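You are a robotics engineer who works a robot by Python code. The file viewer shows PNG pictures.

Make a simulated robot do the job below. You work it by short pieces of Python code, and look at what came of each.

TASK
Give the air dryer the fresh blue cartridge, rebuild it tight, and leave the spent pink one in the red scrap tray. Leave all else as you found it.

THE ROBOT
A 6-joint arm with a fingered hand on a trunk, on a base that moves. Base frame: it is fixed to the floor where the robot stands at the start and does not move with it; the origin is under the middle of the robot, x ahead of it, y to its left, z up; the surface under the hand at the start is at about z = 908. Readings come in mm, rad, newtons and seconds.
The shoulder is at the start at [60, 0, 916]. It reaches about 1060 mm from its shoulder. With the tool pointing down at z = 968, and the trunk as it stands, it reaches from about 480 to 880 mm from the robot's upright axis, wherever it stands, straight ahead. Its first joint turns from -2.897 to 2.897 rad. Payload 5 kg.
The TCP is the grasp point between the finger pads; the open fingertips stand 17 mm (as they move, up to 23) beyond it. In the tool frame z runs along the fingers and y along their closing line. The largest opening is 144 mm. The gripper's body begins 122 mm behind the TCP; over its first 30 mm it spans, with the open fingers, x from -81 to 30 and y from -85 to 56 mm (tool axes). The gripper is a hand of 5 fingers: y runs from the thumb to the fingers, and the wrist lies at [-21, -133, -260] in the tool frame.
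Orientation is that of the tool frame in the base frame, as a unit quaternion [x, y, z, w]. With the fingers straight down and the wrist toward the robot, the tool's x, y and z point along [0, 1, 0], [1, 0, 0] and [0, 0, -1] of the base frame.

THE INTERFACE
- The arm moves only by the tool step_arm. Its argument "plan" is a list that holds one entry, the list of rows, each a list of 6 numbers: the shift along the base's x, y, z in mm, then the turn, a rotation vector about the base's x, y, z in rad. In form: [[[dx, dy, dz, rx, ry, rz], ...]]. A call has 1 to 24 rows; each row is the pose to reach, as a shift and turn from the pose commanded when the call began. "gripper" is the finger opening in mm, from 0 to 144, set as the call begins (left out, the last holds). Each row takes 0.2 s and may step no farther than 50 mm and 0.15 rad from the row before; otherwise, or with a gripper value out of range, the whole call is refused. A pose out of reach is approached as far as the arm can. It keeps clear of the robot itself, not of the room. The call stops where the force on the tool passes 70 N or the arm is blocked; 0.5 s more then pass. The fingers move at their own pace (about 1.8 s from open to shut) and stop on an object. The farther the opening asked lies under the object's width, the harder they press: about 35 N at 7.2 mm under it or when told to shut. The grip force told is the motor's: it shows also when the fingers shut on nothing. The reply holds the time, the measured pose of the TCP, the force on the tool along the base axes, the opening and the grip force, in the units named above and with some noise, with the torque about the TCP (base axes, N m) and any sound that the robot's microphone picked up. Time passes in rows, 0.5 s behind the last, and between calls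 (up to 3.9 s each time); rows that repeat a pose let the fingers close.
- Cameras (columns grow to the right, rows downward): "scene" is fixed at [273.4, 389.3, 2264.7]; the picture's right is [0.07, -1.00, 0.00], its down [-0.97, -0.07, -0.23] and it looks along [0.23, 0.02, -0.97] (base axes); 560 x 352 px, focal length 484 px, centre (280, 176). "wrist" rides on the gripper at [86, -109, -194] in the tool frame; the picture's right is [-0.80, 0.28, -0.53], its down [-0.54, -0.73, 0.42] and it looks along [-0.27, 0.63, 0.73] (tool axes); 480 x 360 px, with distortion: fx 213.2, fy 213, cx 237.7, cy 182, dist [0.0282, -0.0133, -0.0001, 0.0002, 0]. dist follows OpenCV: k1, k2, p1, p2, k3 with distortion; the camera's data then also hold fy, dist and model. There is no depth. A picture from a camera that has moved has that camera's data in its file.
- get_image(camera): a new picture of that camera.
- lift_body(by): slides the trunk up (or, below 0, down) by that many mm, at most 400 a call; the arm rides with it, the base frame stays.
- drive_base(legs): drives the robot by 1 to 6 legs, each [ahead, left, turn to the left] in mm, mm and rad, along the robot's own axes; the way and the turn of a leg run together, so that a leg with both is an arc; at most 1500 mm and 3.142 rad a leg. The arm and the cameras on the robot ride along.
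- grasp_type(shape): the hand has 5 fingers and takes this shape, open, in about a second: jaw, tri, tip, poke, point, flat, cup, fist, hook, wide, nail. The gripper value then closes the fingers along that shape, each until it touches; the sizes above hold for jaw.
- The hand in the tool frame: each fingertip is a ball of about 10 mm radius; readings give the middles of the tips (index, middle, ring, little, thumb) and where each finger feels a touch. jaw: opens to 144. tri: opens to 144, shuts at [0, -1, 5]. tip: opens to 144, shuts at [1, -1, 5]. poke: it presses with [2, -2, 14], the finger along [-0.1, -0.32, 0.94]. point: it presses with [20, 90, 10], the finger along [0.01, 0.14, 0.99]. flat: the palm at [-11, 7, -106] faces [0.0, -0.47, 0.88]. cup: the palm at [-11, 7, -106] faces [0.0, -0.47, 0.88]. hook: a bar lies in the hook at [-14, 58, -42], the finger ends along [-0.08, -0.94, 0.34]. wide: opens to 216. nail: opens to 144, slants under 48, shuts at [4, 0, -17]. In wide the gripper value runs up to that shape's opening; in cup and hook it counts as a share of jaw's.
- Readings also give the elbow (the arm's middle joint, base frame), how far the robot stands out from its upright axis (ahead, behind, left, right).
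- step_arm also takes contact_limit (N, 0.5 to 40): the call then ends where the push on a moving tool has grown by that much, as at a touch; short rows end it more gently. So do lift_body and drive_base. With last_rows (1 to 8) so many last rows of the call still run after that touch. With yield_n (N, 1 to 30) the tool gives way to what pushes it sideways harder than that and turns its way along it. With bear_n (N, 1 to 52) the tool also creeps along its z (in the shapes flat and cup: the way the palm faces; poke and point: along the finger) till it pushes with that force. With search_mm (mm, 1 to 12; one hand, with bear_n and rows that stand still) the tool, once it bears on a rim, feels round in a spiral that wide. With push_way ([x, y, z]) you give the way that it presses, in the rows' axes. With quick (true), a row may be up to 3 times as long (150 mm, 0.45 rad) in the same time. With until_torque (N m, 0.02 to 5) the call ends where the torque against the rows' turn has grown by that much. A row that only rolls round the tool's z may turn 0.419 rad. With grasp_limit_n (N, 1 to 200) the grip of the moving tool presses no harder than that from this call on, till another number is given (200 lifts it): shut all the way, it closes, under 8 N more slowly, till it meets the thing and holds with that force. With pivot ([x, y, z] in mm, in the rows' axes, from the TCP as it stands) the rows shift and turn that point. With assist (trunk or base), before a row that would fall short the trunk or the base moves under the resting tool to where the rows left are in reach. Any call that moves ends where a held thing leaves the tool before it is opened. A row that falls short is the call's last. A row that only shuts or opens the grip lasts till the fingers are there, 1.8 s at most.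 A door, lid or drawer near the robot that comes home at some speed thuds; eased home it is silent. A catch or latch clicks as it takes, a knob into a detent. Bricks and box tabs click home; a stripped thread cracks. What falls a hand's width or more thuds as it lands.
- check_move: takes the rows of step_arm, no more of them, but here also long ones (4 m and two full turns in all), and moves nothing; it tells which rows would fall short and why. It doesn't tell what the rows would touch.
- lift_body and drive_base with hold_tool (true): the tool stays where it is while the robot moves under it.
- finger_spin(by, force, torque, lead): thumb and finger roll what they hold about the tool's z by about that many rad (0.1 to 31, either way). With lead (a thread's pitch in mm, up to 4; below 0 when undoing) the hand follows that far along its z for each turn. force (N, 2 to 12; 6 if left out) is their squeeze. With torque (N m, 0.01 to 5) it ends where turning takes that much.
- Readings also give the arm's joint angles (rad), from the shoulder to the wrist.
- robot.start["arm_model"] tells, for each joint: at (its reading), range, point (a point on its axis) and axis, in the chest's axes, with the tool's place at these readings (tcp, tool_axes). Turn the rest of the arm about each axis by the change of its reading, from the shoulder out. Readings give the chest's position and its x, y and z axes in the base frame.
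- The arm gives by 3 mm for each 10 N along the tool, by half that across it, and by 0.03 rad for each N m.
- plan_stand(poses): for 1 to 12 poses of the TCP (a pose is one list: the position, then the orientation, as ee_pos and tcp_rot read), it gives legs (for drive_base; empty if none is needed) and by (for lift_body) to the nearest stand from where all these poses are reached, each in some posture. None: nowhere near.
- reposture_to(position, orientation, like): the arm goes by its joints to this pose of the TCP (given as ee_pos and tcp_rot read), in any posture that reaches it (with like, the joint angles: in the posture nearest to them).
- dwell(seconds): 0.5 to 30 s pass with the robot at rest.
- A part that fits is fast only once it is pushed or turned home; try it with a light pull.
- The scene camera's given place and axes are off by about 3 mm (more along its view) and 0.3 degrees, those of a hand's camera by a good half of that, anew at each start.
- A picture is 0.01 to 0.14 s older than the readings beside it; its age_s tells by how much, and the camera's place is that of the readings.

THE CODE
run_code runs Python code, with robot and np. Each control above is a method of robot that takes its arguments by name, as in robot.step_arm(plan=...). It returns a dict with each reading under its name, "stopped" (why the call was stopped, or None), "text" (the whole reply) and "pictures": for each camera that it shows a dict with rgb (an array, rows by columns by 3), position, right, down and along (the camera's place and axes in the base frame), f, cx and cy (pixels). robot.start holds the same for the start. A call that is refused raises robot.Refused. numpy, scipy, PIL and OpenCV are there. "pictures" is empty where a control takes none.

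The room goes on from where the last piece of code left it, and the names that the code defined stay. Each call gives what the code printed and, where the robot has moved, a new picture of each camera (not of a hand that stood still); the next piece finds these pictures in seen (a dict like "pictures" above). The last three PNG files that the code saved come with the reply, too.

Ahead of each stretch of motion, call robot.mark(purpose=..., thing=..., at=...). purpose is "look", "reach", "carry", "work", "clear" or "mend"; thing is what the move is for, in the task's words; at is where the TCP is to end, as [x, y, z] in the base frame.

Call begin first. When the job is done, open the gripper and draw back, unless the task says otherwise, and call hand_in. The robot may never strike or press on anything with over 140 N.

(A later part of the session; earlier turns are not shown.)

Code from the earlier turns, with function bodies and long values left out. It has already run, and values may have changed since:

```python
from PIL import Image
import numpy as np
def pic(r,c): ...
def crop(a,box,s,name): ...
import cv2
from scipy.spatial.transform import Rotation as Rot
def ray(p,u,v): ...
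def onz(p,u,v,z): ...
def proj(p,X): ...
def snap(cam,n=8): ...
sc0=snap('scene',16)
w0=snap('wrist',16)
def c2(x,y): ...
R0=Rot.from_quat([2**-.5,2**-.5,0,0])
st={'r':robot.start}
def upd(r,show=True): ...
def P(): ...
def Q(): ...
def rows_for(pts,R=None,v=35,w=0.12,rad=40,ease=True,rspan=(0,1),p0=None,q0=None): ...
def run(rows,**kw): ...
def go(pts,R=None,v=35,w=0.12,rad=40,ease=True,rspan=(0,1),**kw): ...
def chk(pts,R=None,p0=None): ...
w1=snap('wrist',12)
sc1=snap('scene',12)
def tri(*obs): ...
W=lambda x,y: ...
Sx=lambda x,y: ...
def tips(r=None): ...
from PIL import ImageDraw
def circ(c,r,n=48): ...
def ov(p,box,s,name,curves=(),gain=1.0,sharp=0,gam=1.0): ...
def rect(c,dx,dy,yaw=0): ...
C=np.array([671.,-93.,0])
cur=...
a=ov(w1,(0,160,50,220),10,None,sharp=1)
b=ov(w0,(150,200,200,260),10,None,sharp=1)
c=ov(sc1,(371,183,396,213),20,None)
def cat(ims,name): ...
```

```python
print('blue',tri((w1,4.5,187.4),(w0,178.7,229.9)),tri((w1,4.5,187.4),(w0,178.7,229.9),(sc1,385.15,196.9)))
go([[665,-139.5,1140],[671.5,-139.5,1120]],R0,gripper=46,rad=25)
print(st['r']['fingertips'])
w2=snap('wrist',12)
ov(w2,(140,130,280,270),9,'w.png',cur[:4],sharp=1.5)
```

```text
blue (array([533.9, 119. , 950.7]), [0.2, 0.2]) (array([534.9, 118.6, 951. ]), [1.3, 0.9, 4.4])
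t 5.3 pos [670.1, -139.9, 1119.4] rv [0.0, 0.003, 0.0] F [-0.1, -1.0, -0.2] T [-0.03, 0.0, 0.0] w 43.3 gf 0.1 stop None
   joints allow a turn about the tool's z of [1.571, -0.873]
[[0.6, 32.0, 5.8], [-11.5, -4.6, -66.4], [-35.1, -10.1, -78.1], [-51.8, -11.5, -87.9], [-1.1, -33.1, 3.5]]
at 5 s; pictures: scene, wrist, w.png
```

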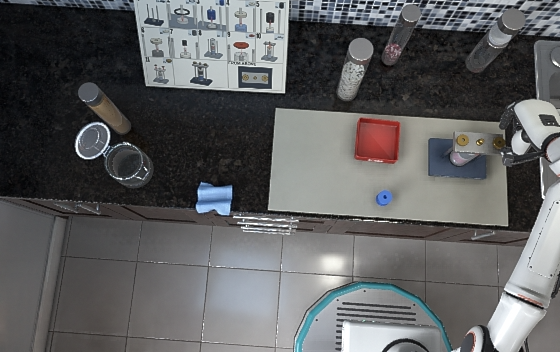

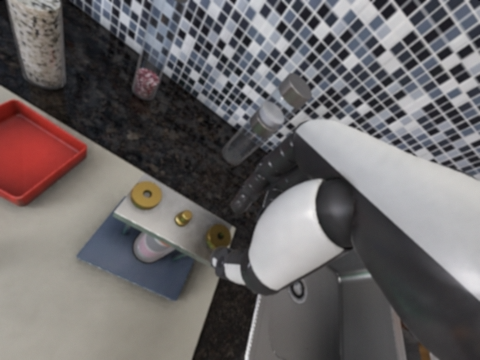

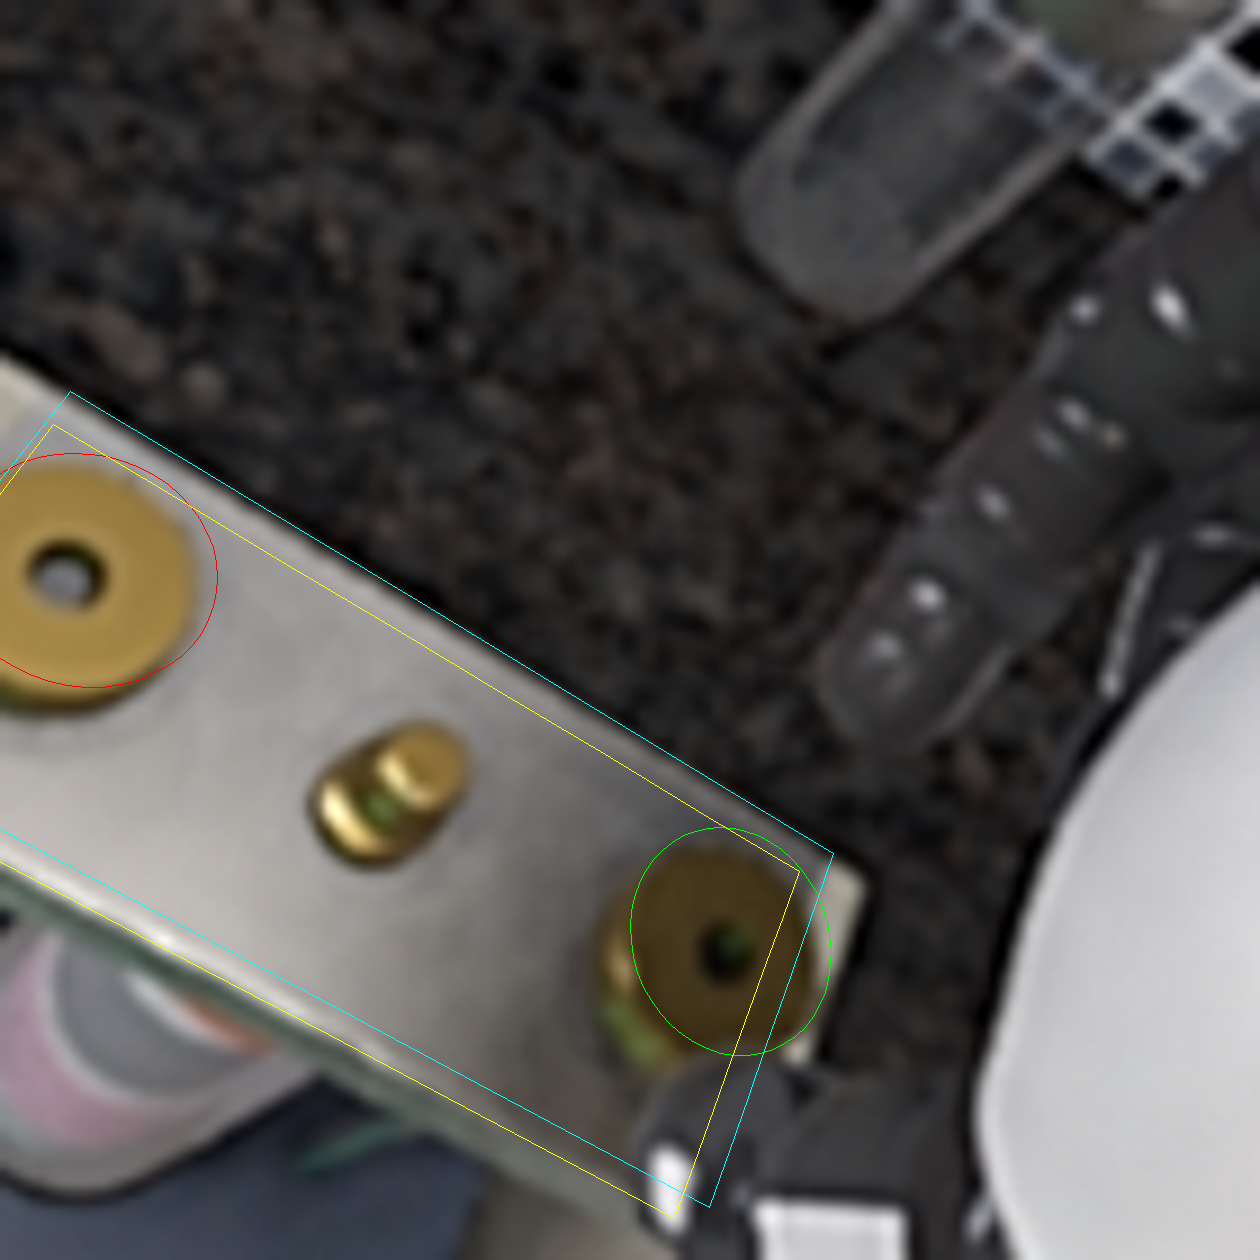

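```python
A=lambda x,y:(w1,150+x/11,115+y/11)
B=lambda x,y:(w2,140+x/9,130+y/9)
print('nutL',tri(A(453,268),B(66,577)))
print('nutR',tri(A(1007,655),B(725,950)))
print('fit',tri(A(750,457),B(424,763)))
print('plate FL',tri(A(398,150),B(66,392)))
print(w2['position'],P(), Q().inv().apply(w2['position']-P()))
ov(w2,(70,160,250,310),7,'w.png',sharp=1.5)
```

```text
nutL (array([ 666.2,  -44.9, 1097. ]), [0.1, 0.1])
nutR (array([ 668.5, -138.3, 1094.2]), [0.2, 0.2])
fit (array([ 668.1,  -91.3, 1097.9]), [0.1, 0.1])
plate FL (array([ 699.2,  -29.7, 1075.3]), [0.7, 0.7])
[ 563.4  -53.  1314.4] [ 670.1 -139.9 1119.4] [  86.9 -107.3 -194.7]
at 5 s; pictures: w.png
```

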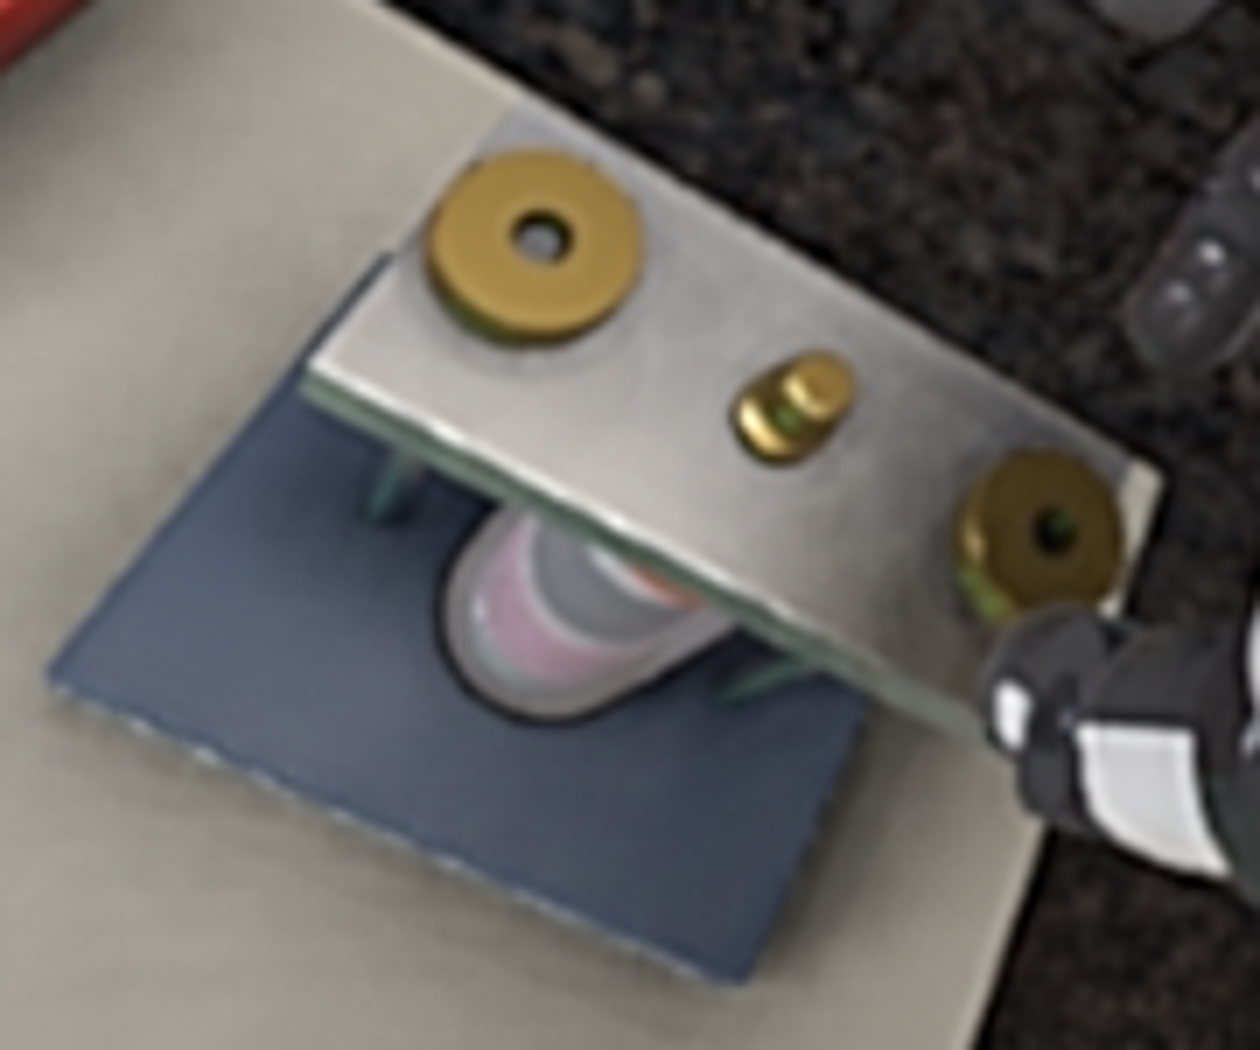

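```python
from scipy.optimize import least_squares
def gray(p,s=3):
    g=cv2.cvtColor(np.clip(p['rgb'],0,255).astype(np.uint8),cv2.COLOR_RGB2GRAY)
    return cv2.resize(g,None,fx=s,fy=s,interpolation=cv2.INTER_CUBIC)
sift=cv2.SIFT_create(contrastThreshold=0.02)
def feats(p):
    if 'kp' not in p:
        k,d=sift.detectAndCompute(gray(p),None); p['kp']=(np.array([x.pt for x in k])+0.5-0.25)/3; p['de']=d
    return p['kp'],p['de']
def nrm(p,uv):
    K=np.array([[p['f'],0,p['cx']],[0,p['fy'],p['cy']],[0,0,1]])
    q=cv2.undistortPoints(np.array(uv,float).reshape(-1,1,2),K,np.array(p['dist'])).reshape(-1,2)
    return np.c_[q,np.ones(len(q))]
def Rc(p): return np.array([p['right'],p['down'],p['along']]).T
def epi(a,b,ua,ub,ra=np.zeros(3),rb=np.zeros(3),off=np.zeros(2),dt=np.zeros(3)):
    da=Rot.from_rotvec(ra).apply(nrm(a,ua+off))@Rc(a).T; db=Rot.from_rotvec(rb).apply(nrm(b,ub+off))@Rc(b).T
    t=b['position']-a['position']+dt; t=t/np.linalg.norm(t)
    n=np.cross(t,da); n/=np.linalg.norm(n,axis=1)[:,None]
    return np.sum(n*db,1)*213
def match(a,b):
    ka,da=feats(a); kb,db=feats(b)
    m=[x for x,y in cv2.BFMatcher().knnMatch(da,db,k=2) if x.distance<0.7*y.distance]
    ua=ka[[x.queryIdx for x in m]]; ub=kb[[x.trainIdx for x in m]]
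    ok=(np.abs(epi(a,b,ua,ub))<2.5)&(np.linalg.norm(ua-ub,axis=1)>4)
    return ua[ok],ub[ok]
for a,b in[(w0,w1),(w1,w2),(w0,w2)]:
    ua,ub=match(a,b); e=epi(a,b,ua,ub); print(len(e),np.median(e).round(2),e.std().round(2))
pr=[(a,b)+match(a,b) for a,b in[(w0,w1),(w1,w2),(w0,w2)]]
for off in (0,-0.5):
    f=lambda x: np.r_[np.concatenate([epi(a,b,ua,ub,x,x,np.ones(2)*off) for a,b,ua,ub in pr])/0.3,x/0.004]
    s=least_squares(f,np.zeros(3),loss='soft_l1'); print(off,s.x*1000,s.cost,np.median(np.abs(s.fun))*0.3)
for i in range(3):
    r=robot.get_image(camera='wrist'); p=r['pictures']['wrist']; print(p['position'],p['along'].tolist())
print(r['text'])
```

```text
105 -0.18 0.46
666 0.09 0.57
91 0.37 0.41
0 [10.6 -1.8 -0.8] 310.589548590086 0.10901987638037075
-0.5 [ 9.3 -0.3  0.3] 307.1789066986721 0.1104636482869924
[ 563.4  -53.  1314.4] [0.6256, -0.2682, -0.7326]
[ 563.4  -53.  1314.4] [0.6256, -0.2682, -0.7326]
[ 563.4  -53.  1314.4] [0.6256, -0.2682, -0.7326]
taken
at 5 s; pictures: none, as the robot has not moved
```

```python
def brief():
    r=st['r']; print('tips',r['fingertips'][0],r['fingertips'][4])
go([[669.5,-138.8,1095]],R0,v=8,contact_limit=4); brief()
w3=snap('wrist',12)
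T=tips()
ov(w3,(180,180,280,280),12,'w.png',[circ([669.5,-138.8,1094],15),[T[0]],[T[4]],[P()]],sharp=1.5,gam=0.7)
```

```text
t 6.7 pos [671.3, -136.8, 1096.5] rv [0.0, -0.006, 0.0] F [0.0, -0.6, 0.2] T [0.02, 0.02, -0.02] w 43.3 gf 0.0 stop None
   joints allow a turn about the tool's z of [1.745, -1.047]
tips [0.6, 32.0, 5.8] [-1.1, -33.1, 3.5]
at 7 s; pictures: scene, wrist, w.png
```

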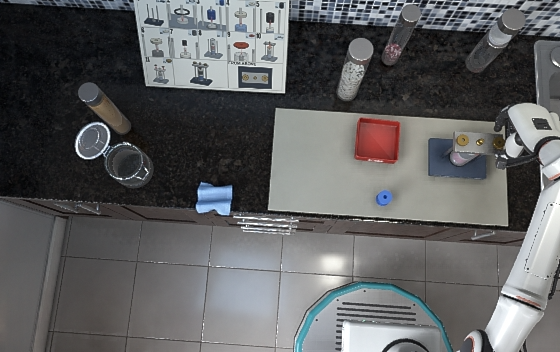

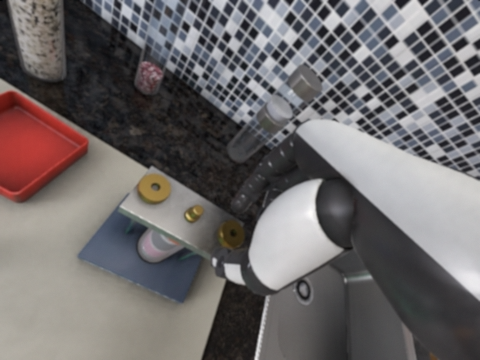

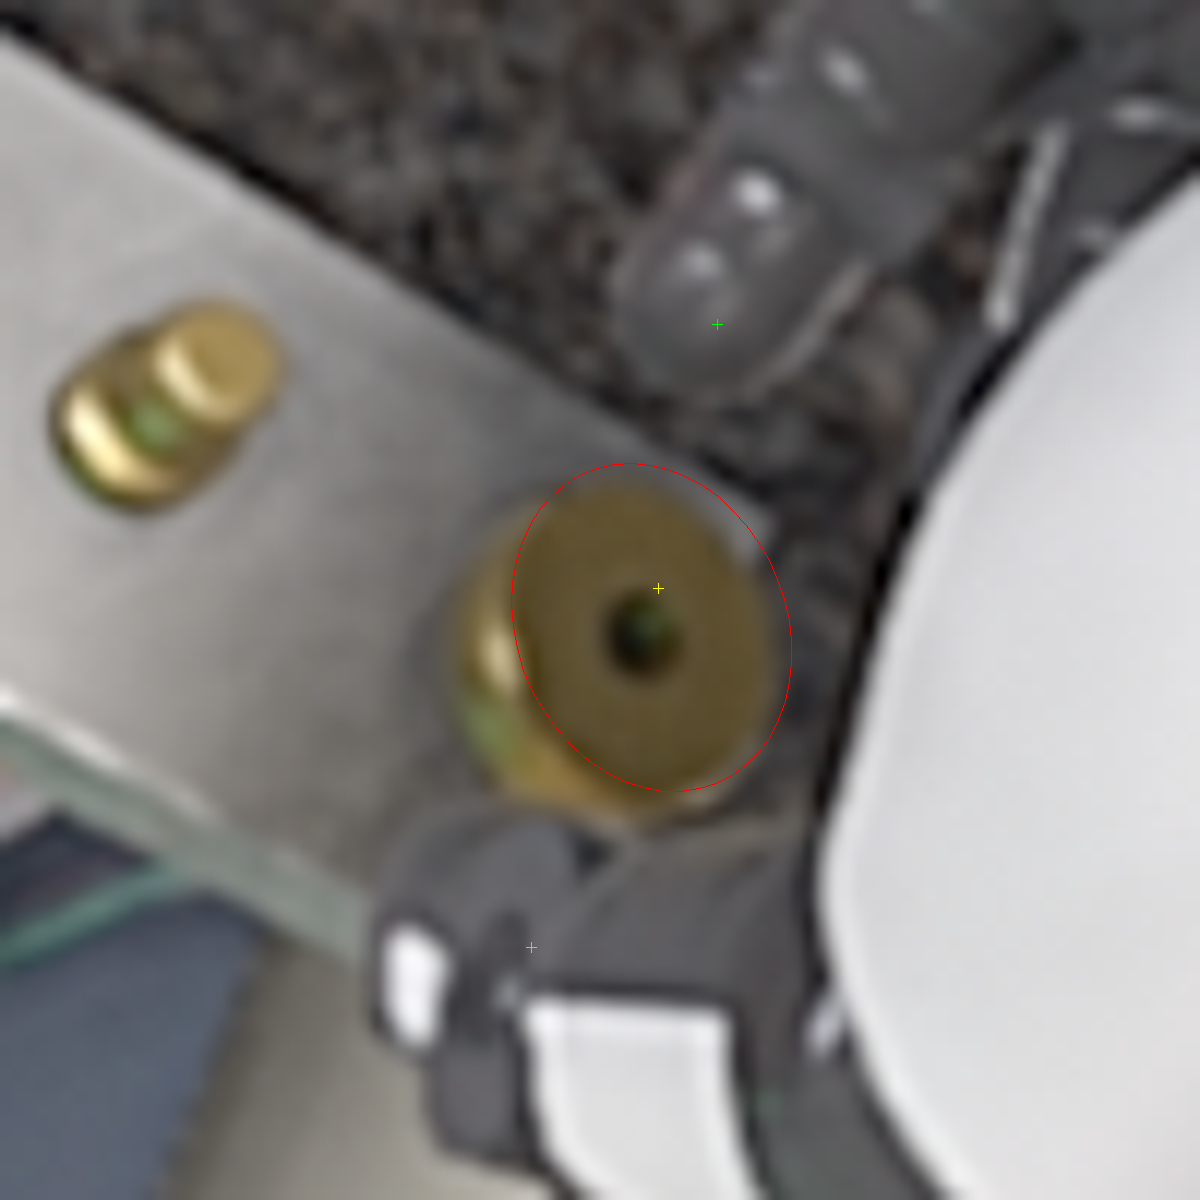

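```python
st['cp']=np.array([672.0,-137.5,1094.6]); st['cq']=Rot.from_rotvec([-0.003,-0.006,0.003])*R0
def run(rows,**kw):
    base=np.zeros(6); cp0=st['cp'].copy(); cq0=st['cq']
    while rows:
        ch,rows=rows[:24],rows[24:]
        rel=[list(map(float,np.r_[np.array(r[:3])-base[:3],(Rot.from_rotvec(r[3:])*Rot.from_rotvec(base[3:]).inv()).as_rotvec()])) for r in ch]
        r=upd(robot.step_arm(plan=[rel],**kw)); base=np.array(ch[-1])
        st['cp']=cp0+base[:3]; st['cq']=Rot.from_rotvec(base[3:])*cq0
        if r['stopped'] or 'bear_n' in kw or 'yield_n' in kw:
            sync()
            if r['stopped']: break
    print('   cmd',st['cp'],'err',P()-st['cp'],'tips',r['fingertips'][0],r['fingertips'][4])
    return r
def sync(): st['cp']=P(); st['cq']=Q()
def go(pts,R=None,v=35,w=0.12,rad=40,ease=True,rspan=(0,1),hold=0,pre=0,**kw):
    rows=rows_for(pts,R,v,w,rad,ease,rspan,p0=st['cp'],q0=st['cq'])
    return run([[0.]*6]*pre+rows+[rows[-1]]*hold,**kw)
def grip(g,**kw): return run([[0.]*6],gripper=g,**kw)
r=go([[668.3,-139,1094]],R0,hold=3,gripper=0,grasp_limit_n=6); print(r['text'])
w4=snap('wrist',12); T=tips()
ov(w4,(180,180,280,280),12,'w.png',[circ([668,-138.5,1094],14),[T[0]],[T[4]],[P()]],sharp=1.5,gam=0.7)
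```

```text
t 8.0 pos [667.9, -138.7, 1095.7] rv [-0.001, 0.004, 0.0] F [-0.3, -0.5, -0.5] T [0.02, 0.11, 0.0] w 27.7 gf 5.5 stop None
   mean force [0.12, 0.17, 0.11]
   touch [[-7.1, 24.6, 16.2], None, None, None, [-6.1, -24.9, 14.0]]
   joints allow a turn about the tool's z of [1.745, -1.047]
   cmd [ 668.3 -139.  1094. ] err [-0.4  0.3  1.7] tips [0.0, 23.8, 6.2] [-0.7, -26.9, 3.7]
t: 8.0
ee_pos: [667.9, -138.7, 1095.7]
tcp_rot: [0.707, 0.707, -0.002, -0.001]
ft_force: [-0.3, -0.5, -0.5]
mean force: [0.12, 0.17, 0.11]
ft_torque: [0.02, 0.11, 0.0]
width: 27.7
finger_force: 5.5
shape: tip
fingertips: [[0.0, 23.8, 6.2], [-12.1, -5.6, -71.0], [-35.2, -10.2, -82.0], [-50.5, -10.7, -90.9], [-0.7, -26.9, 3.7]]
touch: [[-7.1, 24.6, 16.2], -, -, -, [-6.1, -24.9, 14.0]]
joint angles: [0.326, 0.175, 0.0, 1.246, -0.152, 1.311, -0.73]
elbow: [154.1, -32.0, 1256.8]
joints allow a turn about the tool's z of: [1.745, -1.047]
trunk travel left (down, up): [-325.0, 265.0]
robot x, y, heading: [-0.2, 0.7, 0.001]
stands out: [729.0, 319.0, 319.0, 319.0]
chest position: [-1.0, 0.1, 915.5]
chest axes: [[1.0, 0.0, -0.001], [0.0, 1.0, 0.0], [0.001, 0.0, 1.0]]
at 8 s; pictures: scene, wrist, w.png
```

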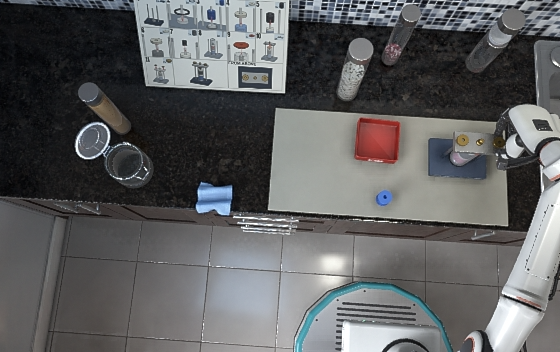

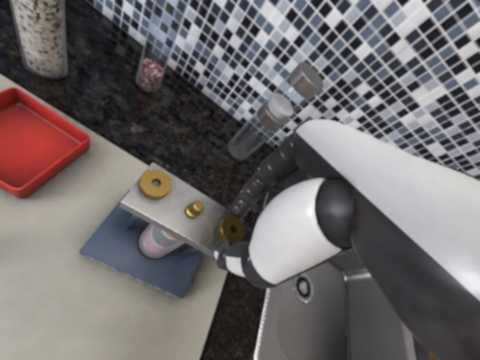

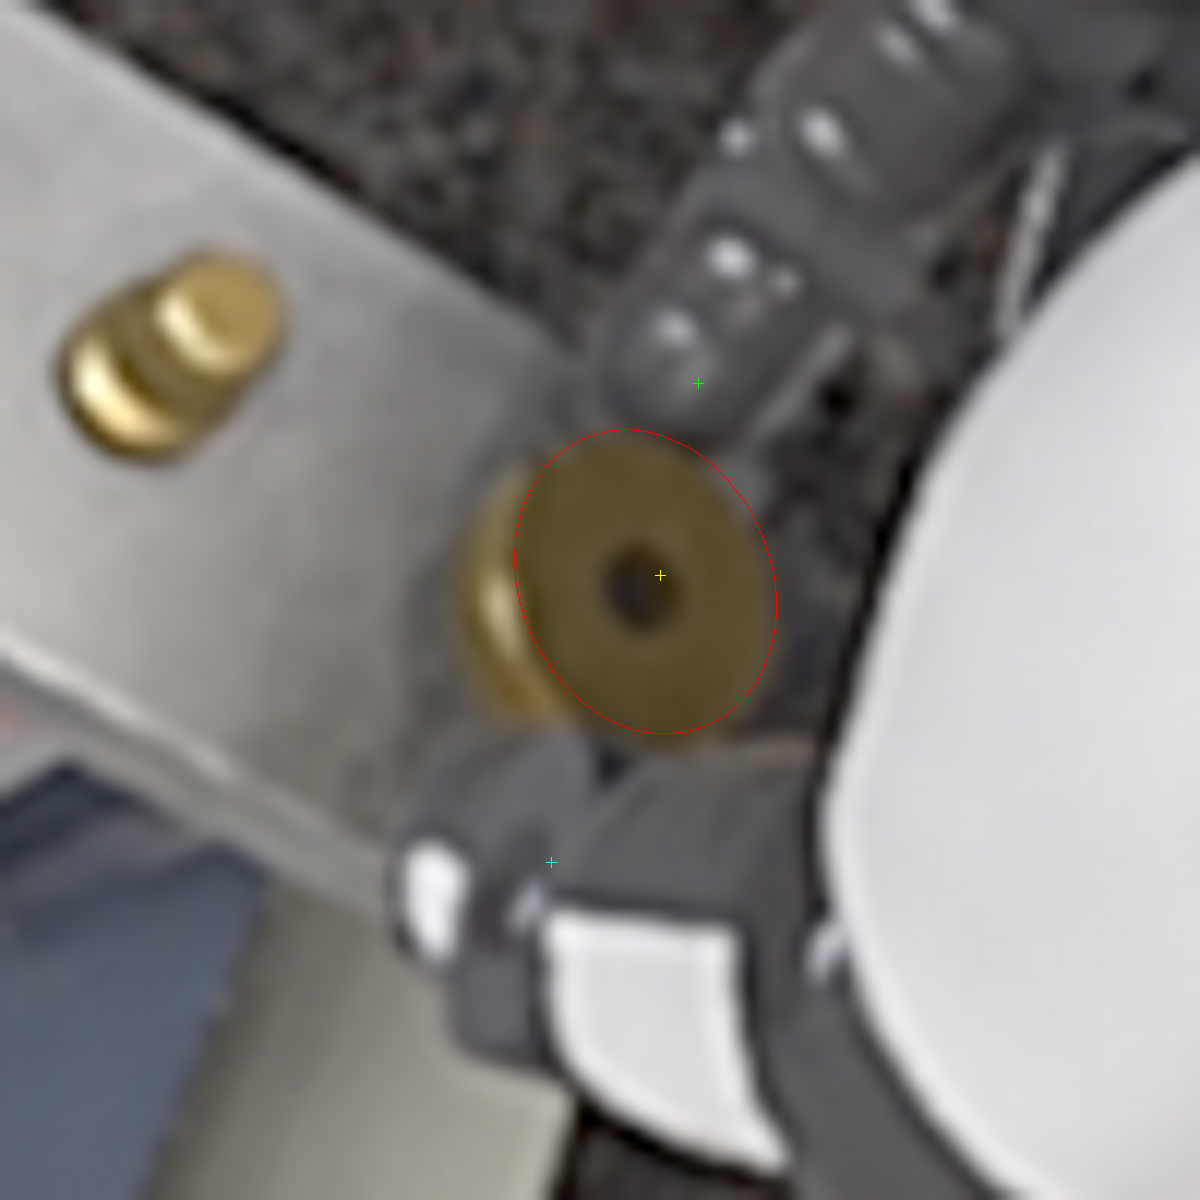

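```python
robot.mark(purpose='work',thing='undo the right brass nut',at=[668.3,-139,1105])
r=upd(robot.finger_spin(by=-12.5,lead=-1.25,force=8)); print(r['text'])
w5=snap('wrist',12); T=tips()
ov(w5,(180,180,280,280),12,'w.png',[circ([668,-138.5,1094],14),[T[0]],[T[4]],[P()]],sharp=1.5,gam=0.7)
```

```text
t 74.0 pos [664.1, -138.7, 1101.2] rv [0.009, 0.0, 0.688] F [-0.4, -0.4, 0.1] T [0.01, 0.01, 0.03] w 57.8 gf 0.1 stop None
   mean force [0.27, 0.29, -0.21]
   fingers rolled -5.498
   strokes 6
t: 74.0
ee_pos: [664.1, -138.7, 1101.2]
tcp_rot: [0.427, 0.904, 0.003, -0.003]
ft_force: [-0.4, -0.4, 0.1]
mean force: [0.27, 0.29, -0.21]
ft_torque: [0.01, 0.01, 0.03]
width: 57.8
finger_force: 0.1
shape: tip
fingertips: [[0.4, 39.2, 6.2], [-13.0, -3.8, -66.6], [-35.7, -10.4, -77.7], [-50.9, -11.8, -88.0], [0.1, -39.7, 4.2]]
joint angles: [0.44, 0.422, 0.0, 0.901, 0.003, 1.838, -1.646]
elbow: [220.6, -76.0, 1223.7]
trunk travel left (down, up): [-325.0, 265.0]
robot x, y, heading: [-0.2, 0.7, 0.001]
stands out: [747.0, 319.0, 319.0, 319.0]
chest position: [-0.8, -0.1, 915.5]
chest axes: [[1.0, 0.0, -0.0012], [0.0, 1.0, 0.0002], [0.0012, -0.0002, 1.0]]
fingers rolled: -5.498
strokes: 6
at 74 s; pictures: scene, wrist, w.png
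```

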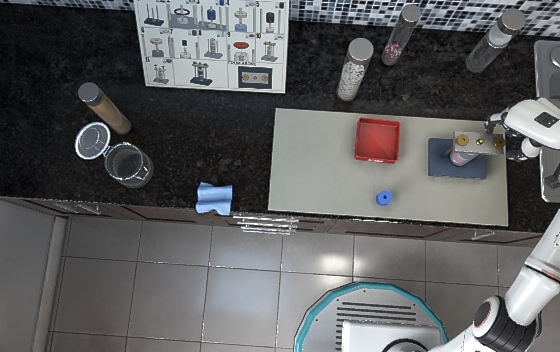

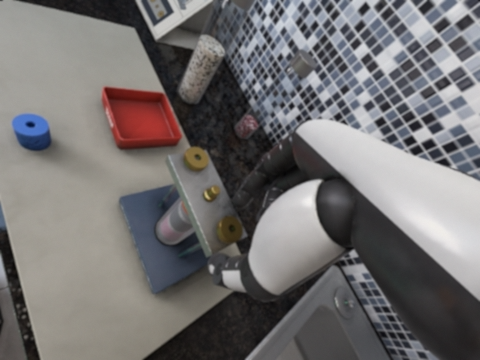

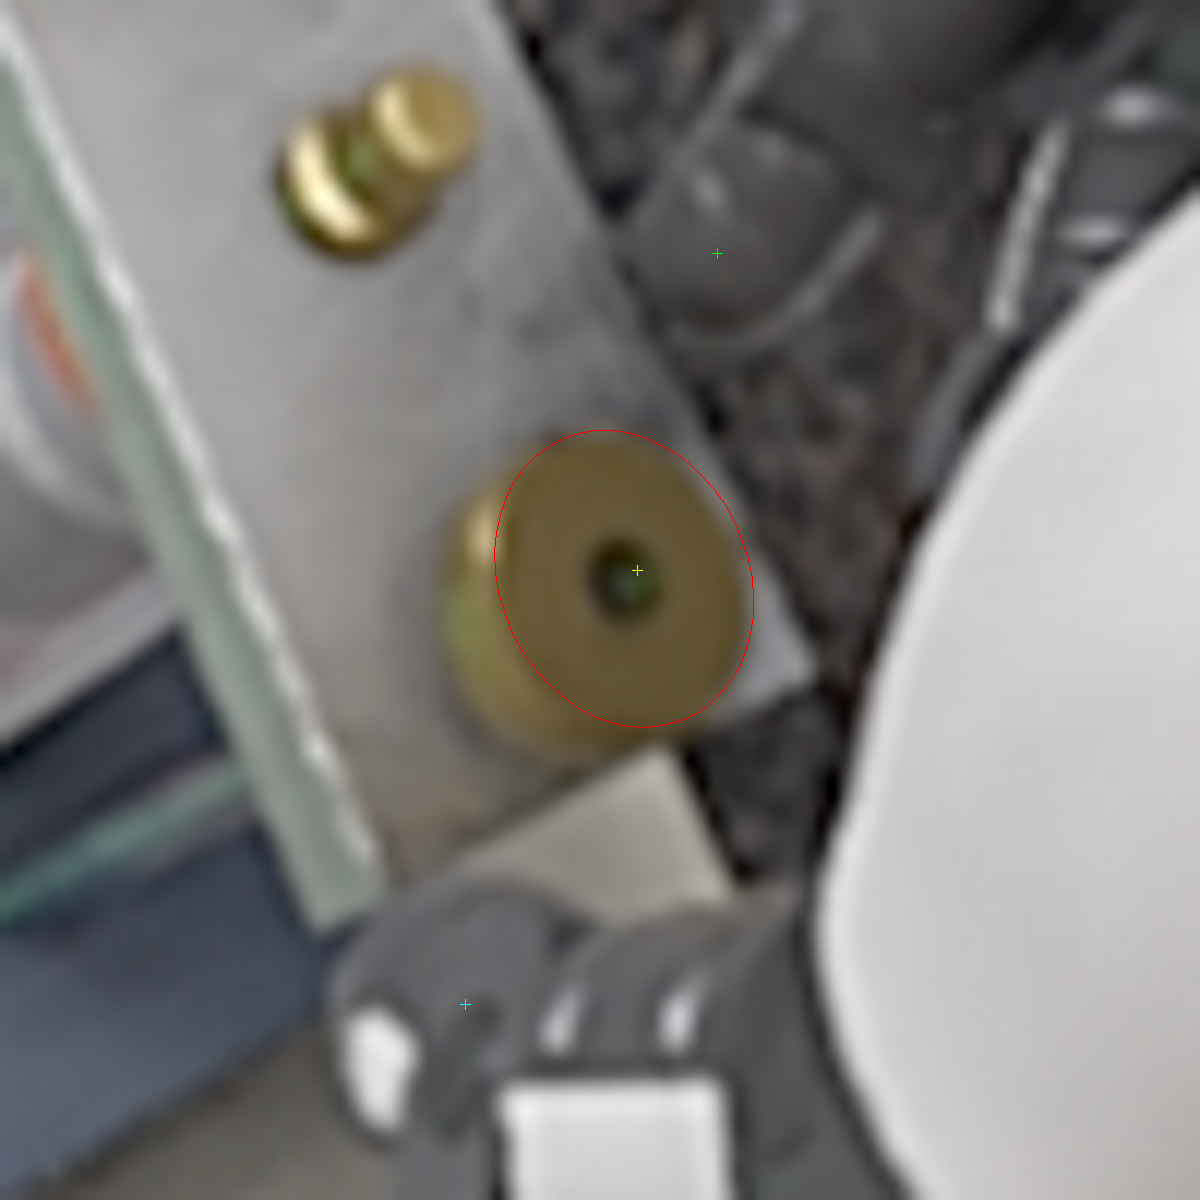

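```python
sc5=snap('scene',12)
sync()
nl=[666.2,-44.9,1097]; fit=[668.1,-91.3,1097.9]
def ims(p,cs,half=25,s=12):
    out=[]
    for c in cs:
        u,v=proj(p,c)[0]; b=(int(u-half),int(v-half),int(u-half)+2*half,int(v-half)+2*half); print(b)
        out.append(ov(p,b,s,None,[[c]],sharp=1,gam=0.8))
    return out
cat(ims(w4,[nl,fit,[668,-138.5,1094]],20),'a.png')
cat(ims(w5,[nl,fit,[668,-138.5,1094]],20),'b.png')
cat([ov(sc1,(420,120,520,190),8,None),ov(sc5,(420,120,520,190),8,None)],'d.png')
```

```text
(137, 161, 177, 201)
(179, 184, 219, 224)
(214, 208, 254, 248)
(178, 135, 218, 175)
(196, 169, 236, 209)
(212, 207, 252, 247)
at 74 s; pictures: a.png, b.png, d.png
```

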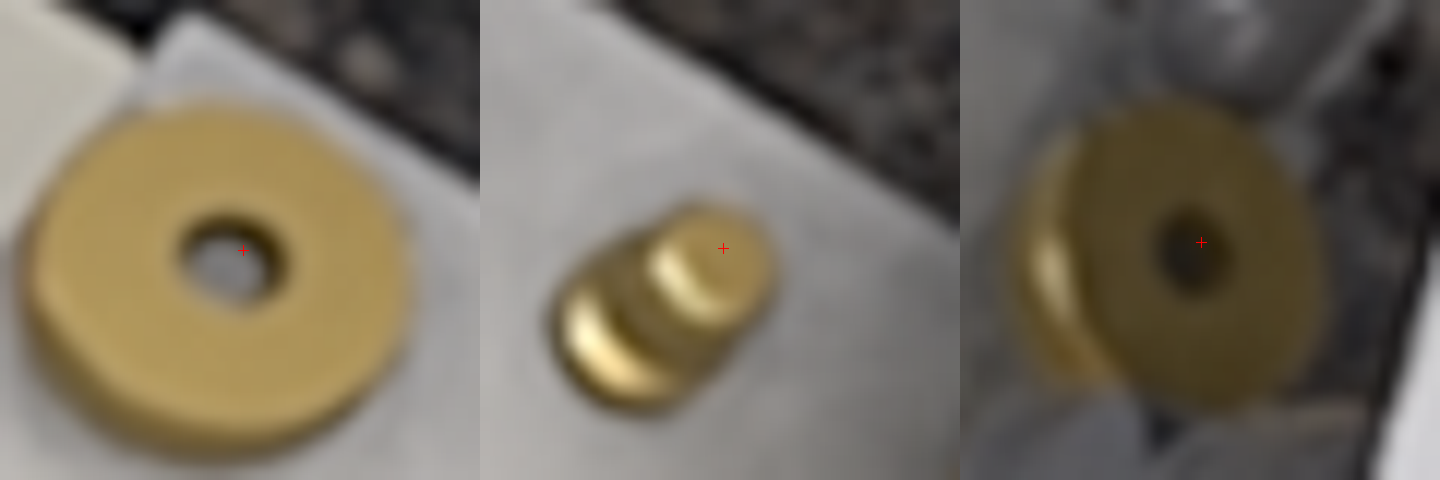

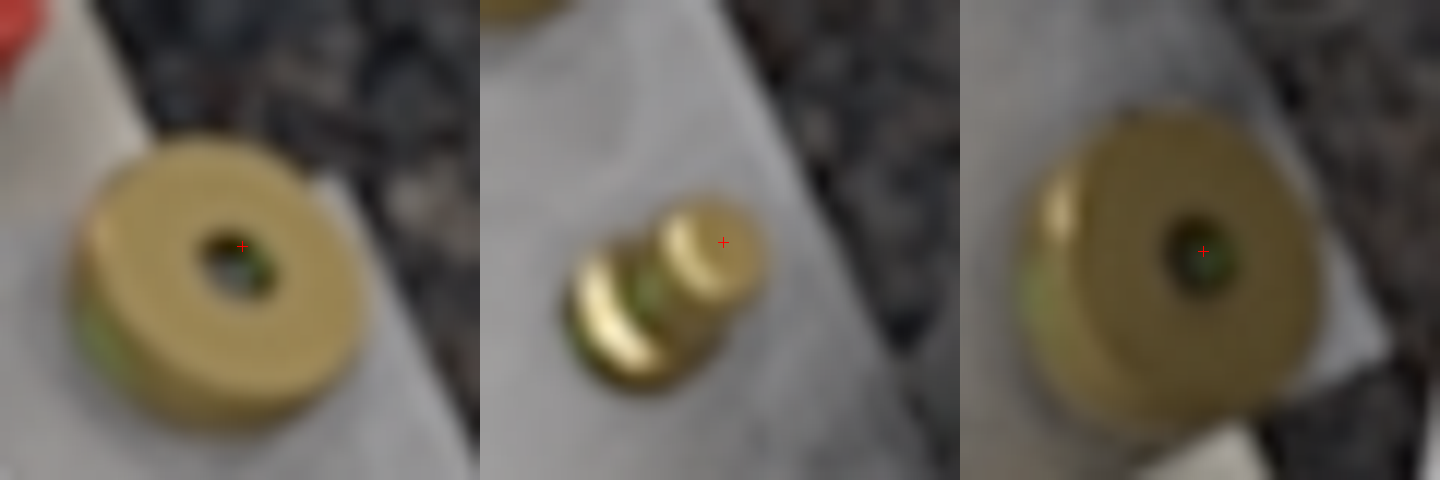

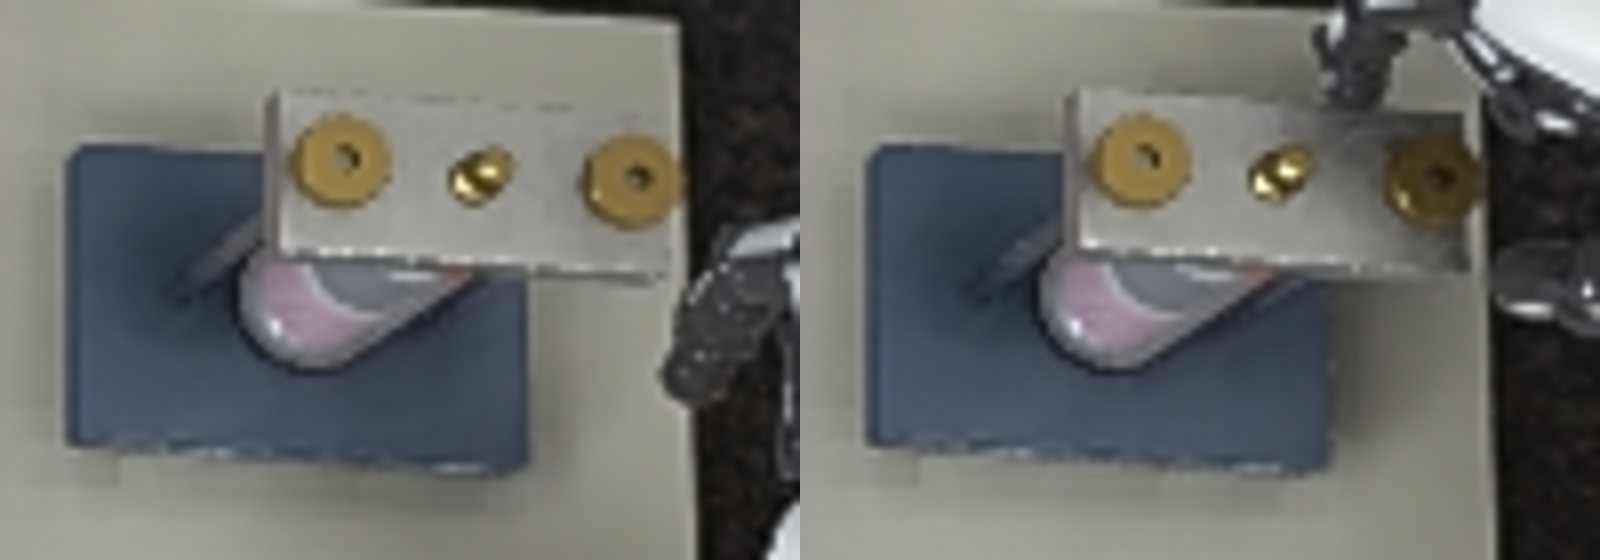

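```python
def adj(p,x,y=np.zeros(6)):
    # x: mount error in camera axes (rot, shift); y: per view error in camera axes
    q={k:v for k,v in p.items()}; M=Rc(p); U,_,Vt=np.linalg.svd(M); M=U@Vt
    M2=M@Rot.from_rotvec(x[:3]+y[:3]).as_matrix()
    q['position']=np.array(p['position'])+M@(x[3:6]+y[3:6]); q['right'],q['down'],q['along']=M2.T
    return q
V=[w0,w1,w2,w3,w4,w5]
obs={'nutL':[(1,150+453/11,115+268/11),(2,140+66/9,130+577/9),(4,137+233/12,161+260/12),(5,178+238/12,135+267/12),('s',420+521/12,120+238/12)],
 'fit':[(1,150+750/11,115+457/11),(2,140+424/9,130+763/9),(3,180+222/12,180+358/12),(4,179+231/12,184+262/12),(5,196+232/12,169+250/12)],
 'nutR':[(1,150+1007/11,115+655/11),(2,140+725/9,130+950/9),(3,180+645/12,180+636/12),(4,214+234/12,208+251/12),('s',420+958/12,120+267/12)],
 'blue':[(1,4.5,187.4),(0,178.7,229.9),('s',385.15,196.9)]}
prs=[(i,j)+match(V[i],V[j]) for i,j in [(0,1),(1,2),(0,2),(2,3),(2,4),(1,4),(4,5),(2,5),(1,5),(0,5)]]
print([len(x[2]) for x in prs])
names=list(obs); X0=np.array([[666,-45,1096],[668,-91,1097],[668,-138,1095],[534,119,950.]])
def unpack(x):
    return x[:6],x[6:12],x[12:12+6*len(V)].reshape(-1,6),x[12+6*len(V):].reshape(-1,3)
def res(x):
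    xm,xs,ys,X=unpack(x); Vv=[adj(p,xm,y) for p,y in zip(V,ys)]; s=adj(sc1,xs)
    out=[xm[:3]/0.004,xm[3:]/1.5,xs[:3]/0.004,xs[3:]/3,(ys[:,:3]/0.0015).ravel(),(ys[:,3:]/0.5).ravel()]
    for n,Xi in zip(names,X):
        for i,u,v in obs[n]: out.append((proj(s if i=='s' else Vv[i],Xi)[0]-[u,v])/0.25)
    for i,j,ua,ub in prs:
        if len(ua)>5:
            e=epi(Vv[i],Vv[j],ua,ub)/0.25; out.append(np.arctan(e/1.5)*1.5*min(1,np.sqrt(40/len(ua))))
    return np.concatenate(out)
x0=np.r_[np.zeros(12+6*len(V)),X0.ravel()]
sol=least_squares(res,x0,x_scale='jac'); xm,xs,ys,X=unpack(sol.x)
print(sol.cost,xm[:3]*1000,xm[3:],xs[:3]*1000,xs[3:]); print(ys*[1000,1000,1000,1,1,1]); print(dict(zip(names,X)))
sd=np.sqrt(np.diag(np.linalg.inv(sol.jac.T@sol.jac))); print(sd[-12:],sd[3:6])
def yawR(a): return Rot.from_rotvec([0,0,a])*R0
for tgt in (2.2,-2.2):
    rows=[[0,0,0,0,0,float(a-0.688)] for a in np.linspace(0.688,tgt,16)[1:]]
    print(np.linspace(0.688,tgt,16)[1:].round(2).tolist()); print(robot.check_move(plan=[rows])['text'])
```

```text
[105, 666, 91, 881, 807, 600, 44, 62, 81, 63]
111.65826738730155 [-1.2  1.2 -0.8] [ 1.1 -0.9  1.9] [-2.  -0.1 -0.8] [-0.6  0.6 -1.9]
[[-0.7 -0.3 -0.6 -0.   0.   0.1]
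 [ 0.9 -1.3 -0.3  0.  -0.1  0.1]
 [-0.9 -0.7 -0.7 -0.4  0.4  0. ]
 [-1.7  0.7  1.2 -0.   0.2  0.4]
 [ 1.3  0.5  0.6  0.3 -0.   0. ]
 [ 0.9  1.1 -0.5  0.2 -0.6 -0.4]]
{'nutL': array([ 667.2,  -46.2, 1097.3]), 'fit': array([ 667.4,  -91.8, 1100.8]), 'nutR': array([ 667.8, -138.2, 1096.9]), 'blue': array([535.6, 117.5, 950.8])}
[0.9 0.9 1.8 0.9 0.9 1.8 1.2 1.1 2.1 1.1 1.1 1.9] [1.1 1.  1.2]
[0.79, 0.89, 0.99, 1.09, 1.19, 1.29, 1.39, 1.49, 1.6, 1.7, 1.8, 1.9, 2.0, 2.1, 2.2]
would fall short: row 5, 6, 7, 8, 9, 10, 11, 12, 13, 14, 15 (row 5: the arm is stretched; short by 2.0 mm and 0.052 rad; no clear posture reaches the last pose from here; it does with the base 200.0 mm ahead and 0.0 to the left and the trunk moved by 150.0; with assist the robot looks for a place from which the rows are in reach)
fingertips at the last pose, as now bent (base frame): [[642.0, -107.0, 1095.0], [679.0, -135.0, 1168.0], [701.0, -126.0, 1179.0], [714.0, -119.0, 1188.0], [689.0, -171.0, 1097.0]]
[0.5, 0.3, 0.11, -0.08, -0.27, -0.47, -0.66, -0.85, -1.04, -1.24, -1.43, -1.62, -1.81, -2.01, -2.2]
would fall short: row 14, 15 (row 14: joint 5 at its end (1 is at the shoulder); short by 2.0 mm and 0.157 rad; the last pose is in reach with the trunk moved by 200.0 mm; with assist the robot looks for a place from which the rows are in reach)
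fingertips at the last pose, as now bent (base frame): [[642.0, -170.0, 1095.0], [658.0, -127.0, 1168.0], [642.0, -109.0, 1179.0], [631.0, -98.0, 1188.0], [689.0, -107.0, 1097.0]]
at 74 s; pictures: scene, wrist
```

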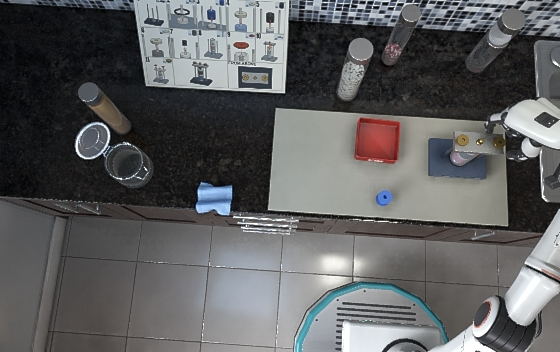

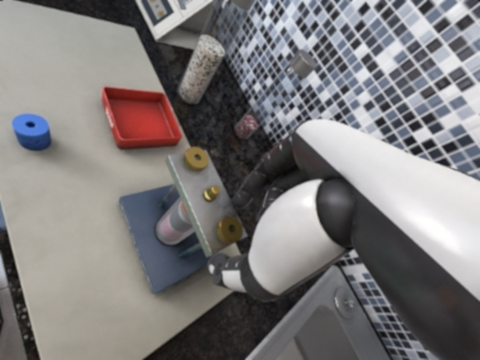

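```python
def cal(p): return adj(p,xm) if 'dist' in p else adj(p,xs)
NR=np.array([667.6,-138.3]); NL=np.array([667.2,-46.2])
go([[*NR,1097.5]],yawR(-1.0),w=0.145,gripper=42)
w6=cal(snap('wrist',8))
r=grip(0,grasp_limit_n=8)
w7=cal(snap('wrist',8))
cat([ov(w,(190,190,275,275),8,None,[circ([*NR,1097],14)],sharp=1.5,gam=0.7) for w in (w6,w7)],'w.png')
```

```text
t 77.7 pos [668.3, -138.7, 1098.1] rv [-0.001, -0.007, -1.001] F [0.2, -0.5, -0.3] T [0.01, -0.03, -0.03] w 43.0 gf 0.1 stop None
   joints allow a turn about the tool's z of [0.698, -2.094]
   cmd [ 667.6 -138.3 1097.5] err [ 0.7 -0.4  0.6] tips [-0.1, 30.9, 6.7] [0.2, -32.7, 3.7]
t 79.0 pos [668.4, -138.9, 1097.6] rv [-0.003, -0.006, -0.999] F [0.7, -0.1, 0.4] T [-0.03, 0.0, -0.02] w 26.6 gf 7.9 stop None
   mean force [0.16, 0.02, 0.04]
   touch [[-1.2, 13.5, 4.8], None, None, None, [-1.0, -15.6, 3.9]]
   joints allow a turn about the tool's z of [0.698, -2.094]
   cmd [ 667.6 -138.3 1097.5] err [ 0.8 -0.6  0.1] tips [1.0, 21.4, 5.1] [-0.2, -24.8, 5.3]
at 79 s; pictures: scene, wrist, w.png
```

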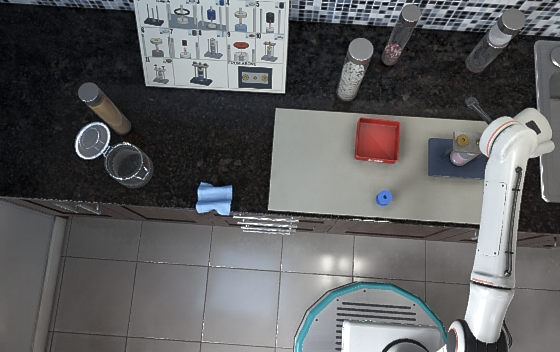

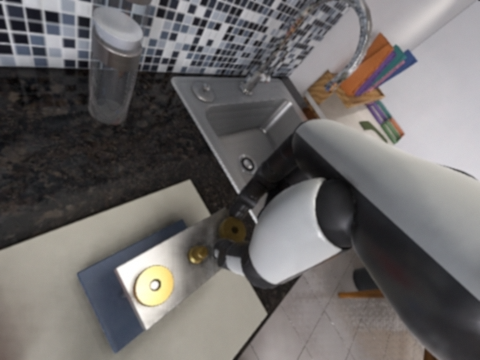

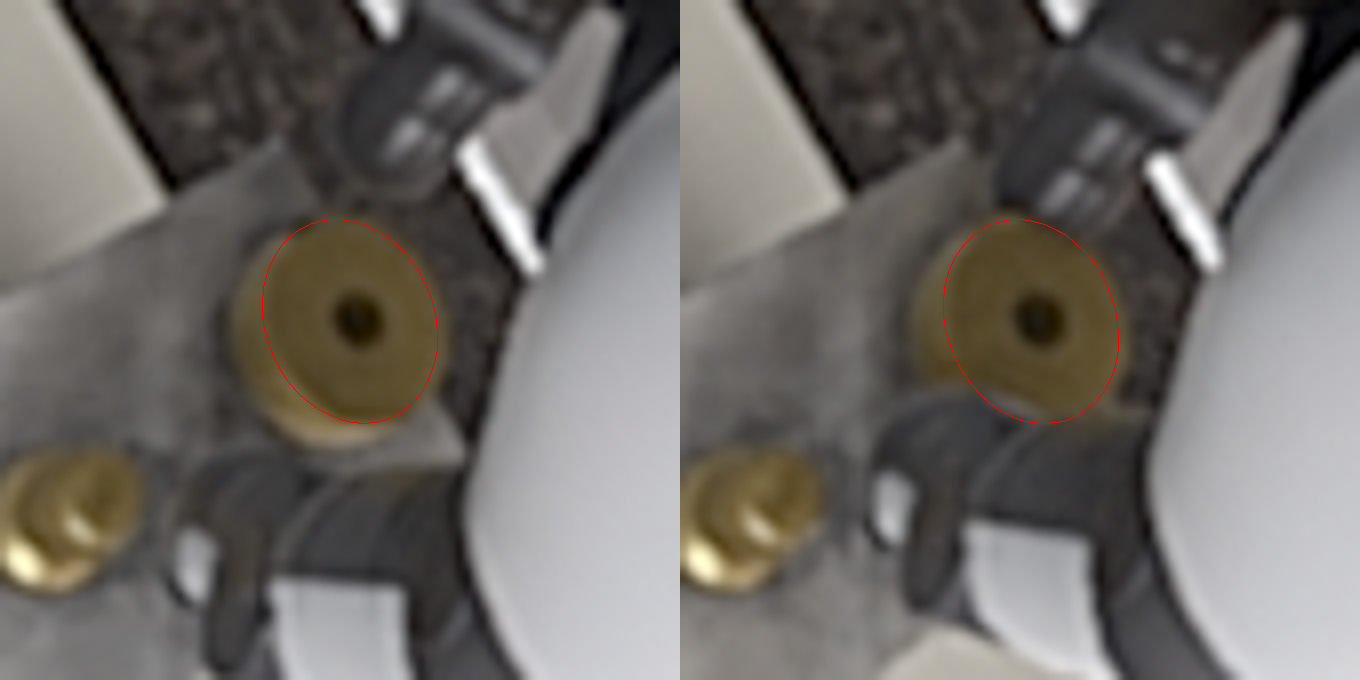

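```python
NR=np.array([666.8,-138.6])
def cyaw(): return float((st['cq']*R0.inv()).as_rotvec()[2])
try:
    r=go([[NR[0]-0.3,NR[1]+0.2,1098]],yawR(1.0),w=0.3)
except robot.Refused as e:
    print('refused',e)
w8=cal(snap('wrist',8))
cat([ov(w,(190,190,275,275),8,None,[circ([*NR,1097],15)],sharp=1.5,gam=0.7) for w in (w7,w8)],'w.png')
```

```text
t 81.3 pos [667.0, -138.0, 1099.2] rv [0.001, -0.007, 1.001] F [-5.2, 2.7, 0.4] T [-0.03, 0.03, -0.05] w 23.7 gf 7.8 stop None
   touch [[1.1, 12.5, 5.6], None, None, None, [1.6, -16.2, 3.9]]
   joints allow a turn about the tool's z of [2.793, 0.0]
   cmd [ 666.5 -138.4 1098. ] err [0.5 0.4 1.2] tips [1.0, 20.2, 6.1] [1.6, -24.9, 4.7]
at 81 s; pictures: scene, wrist, w.png
```

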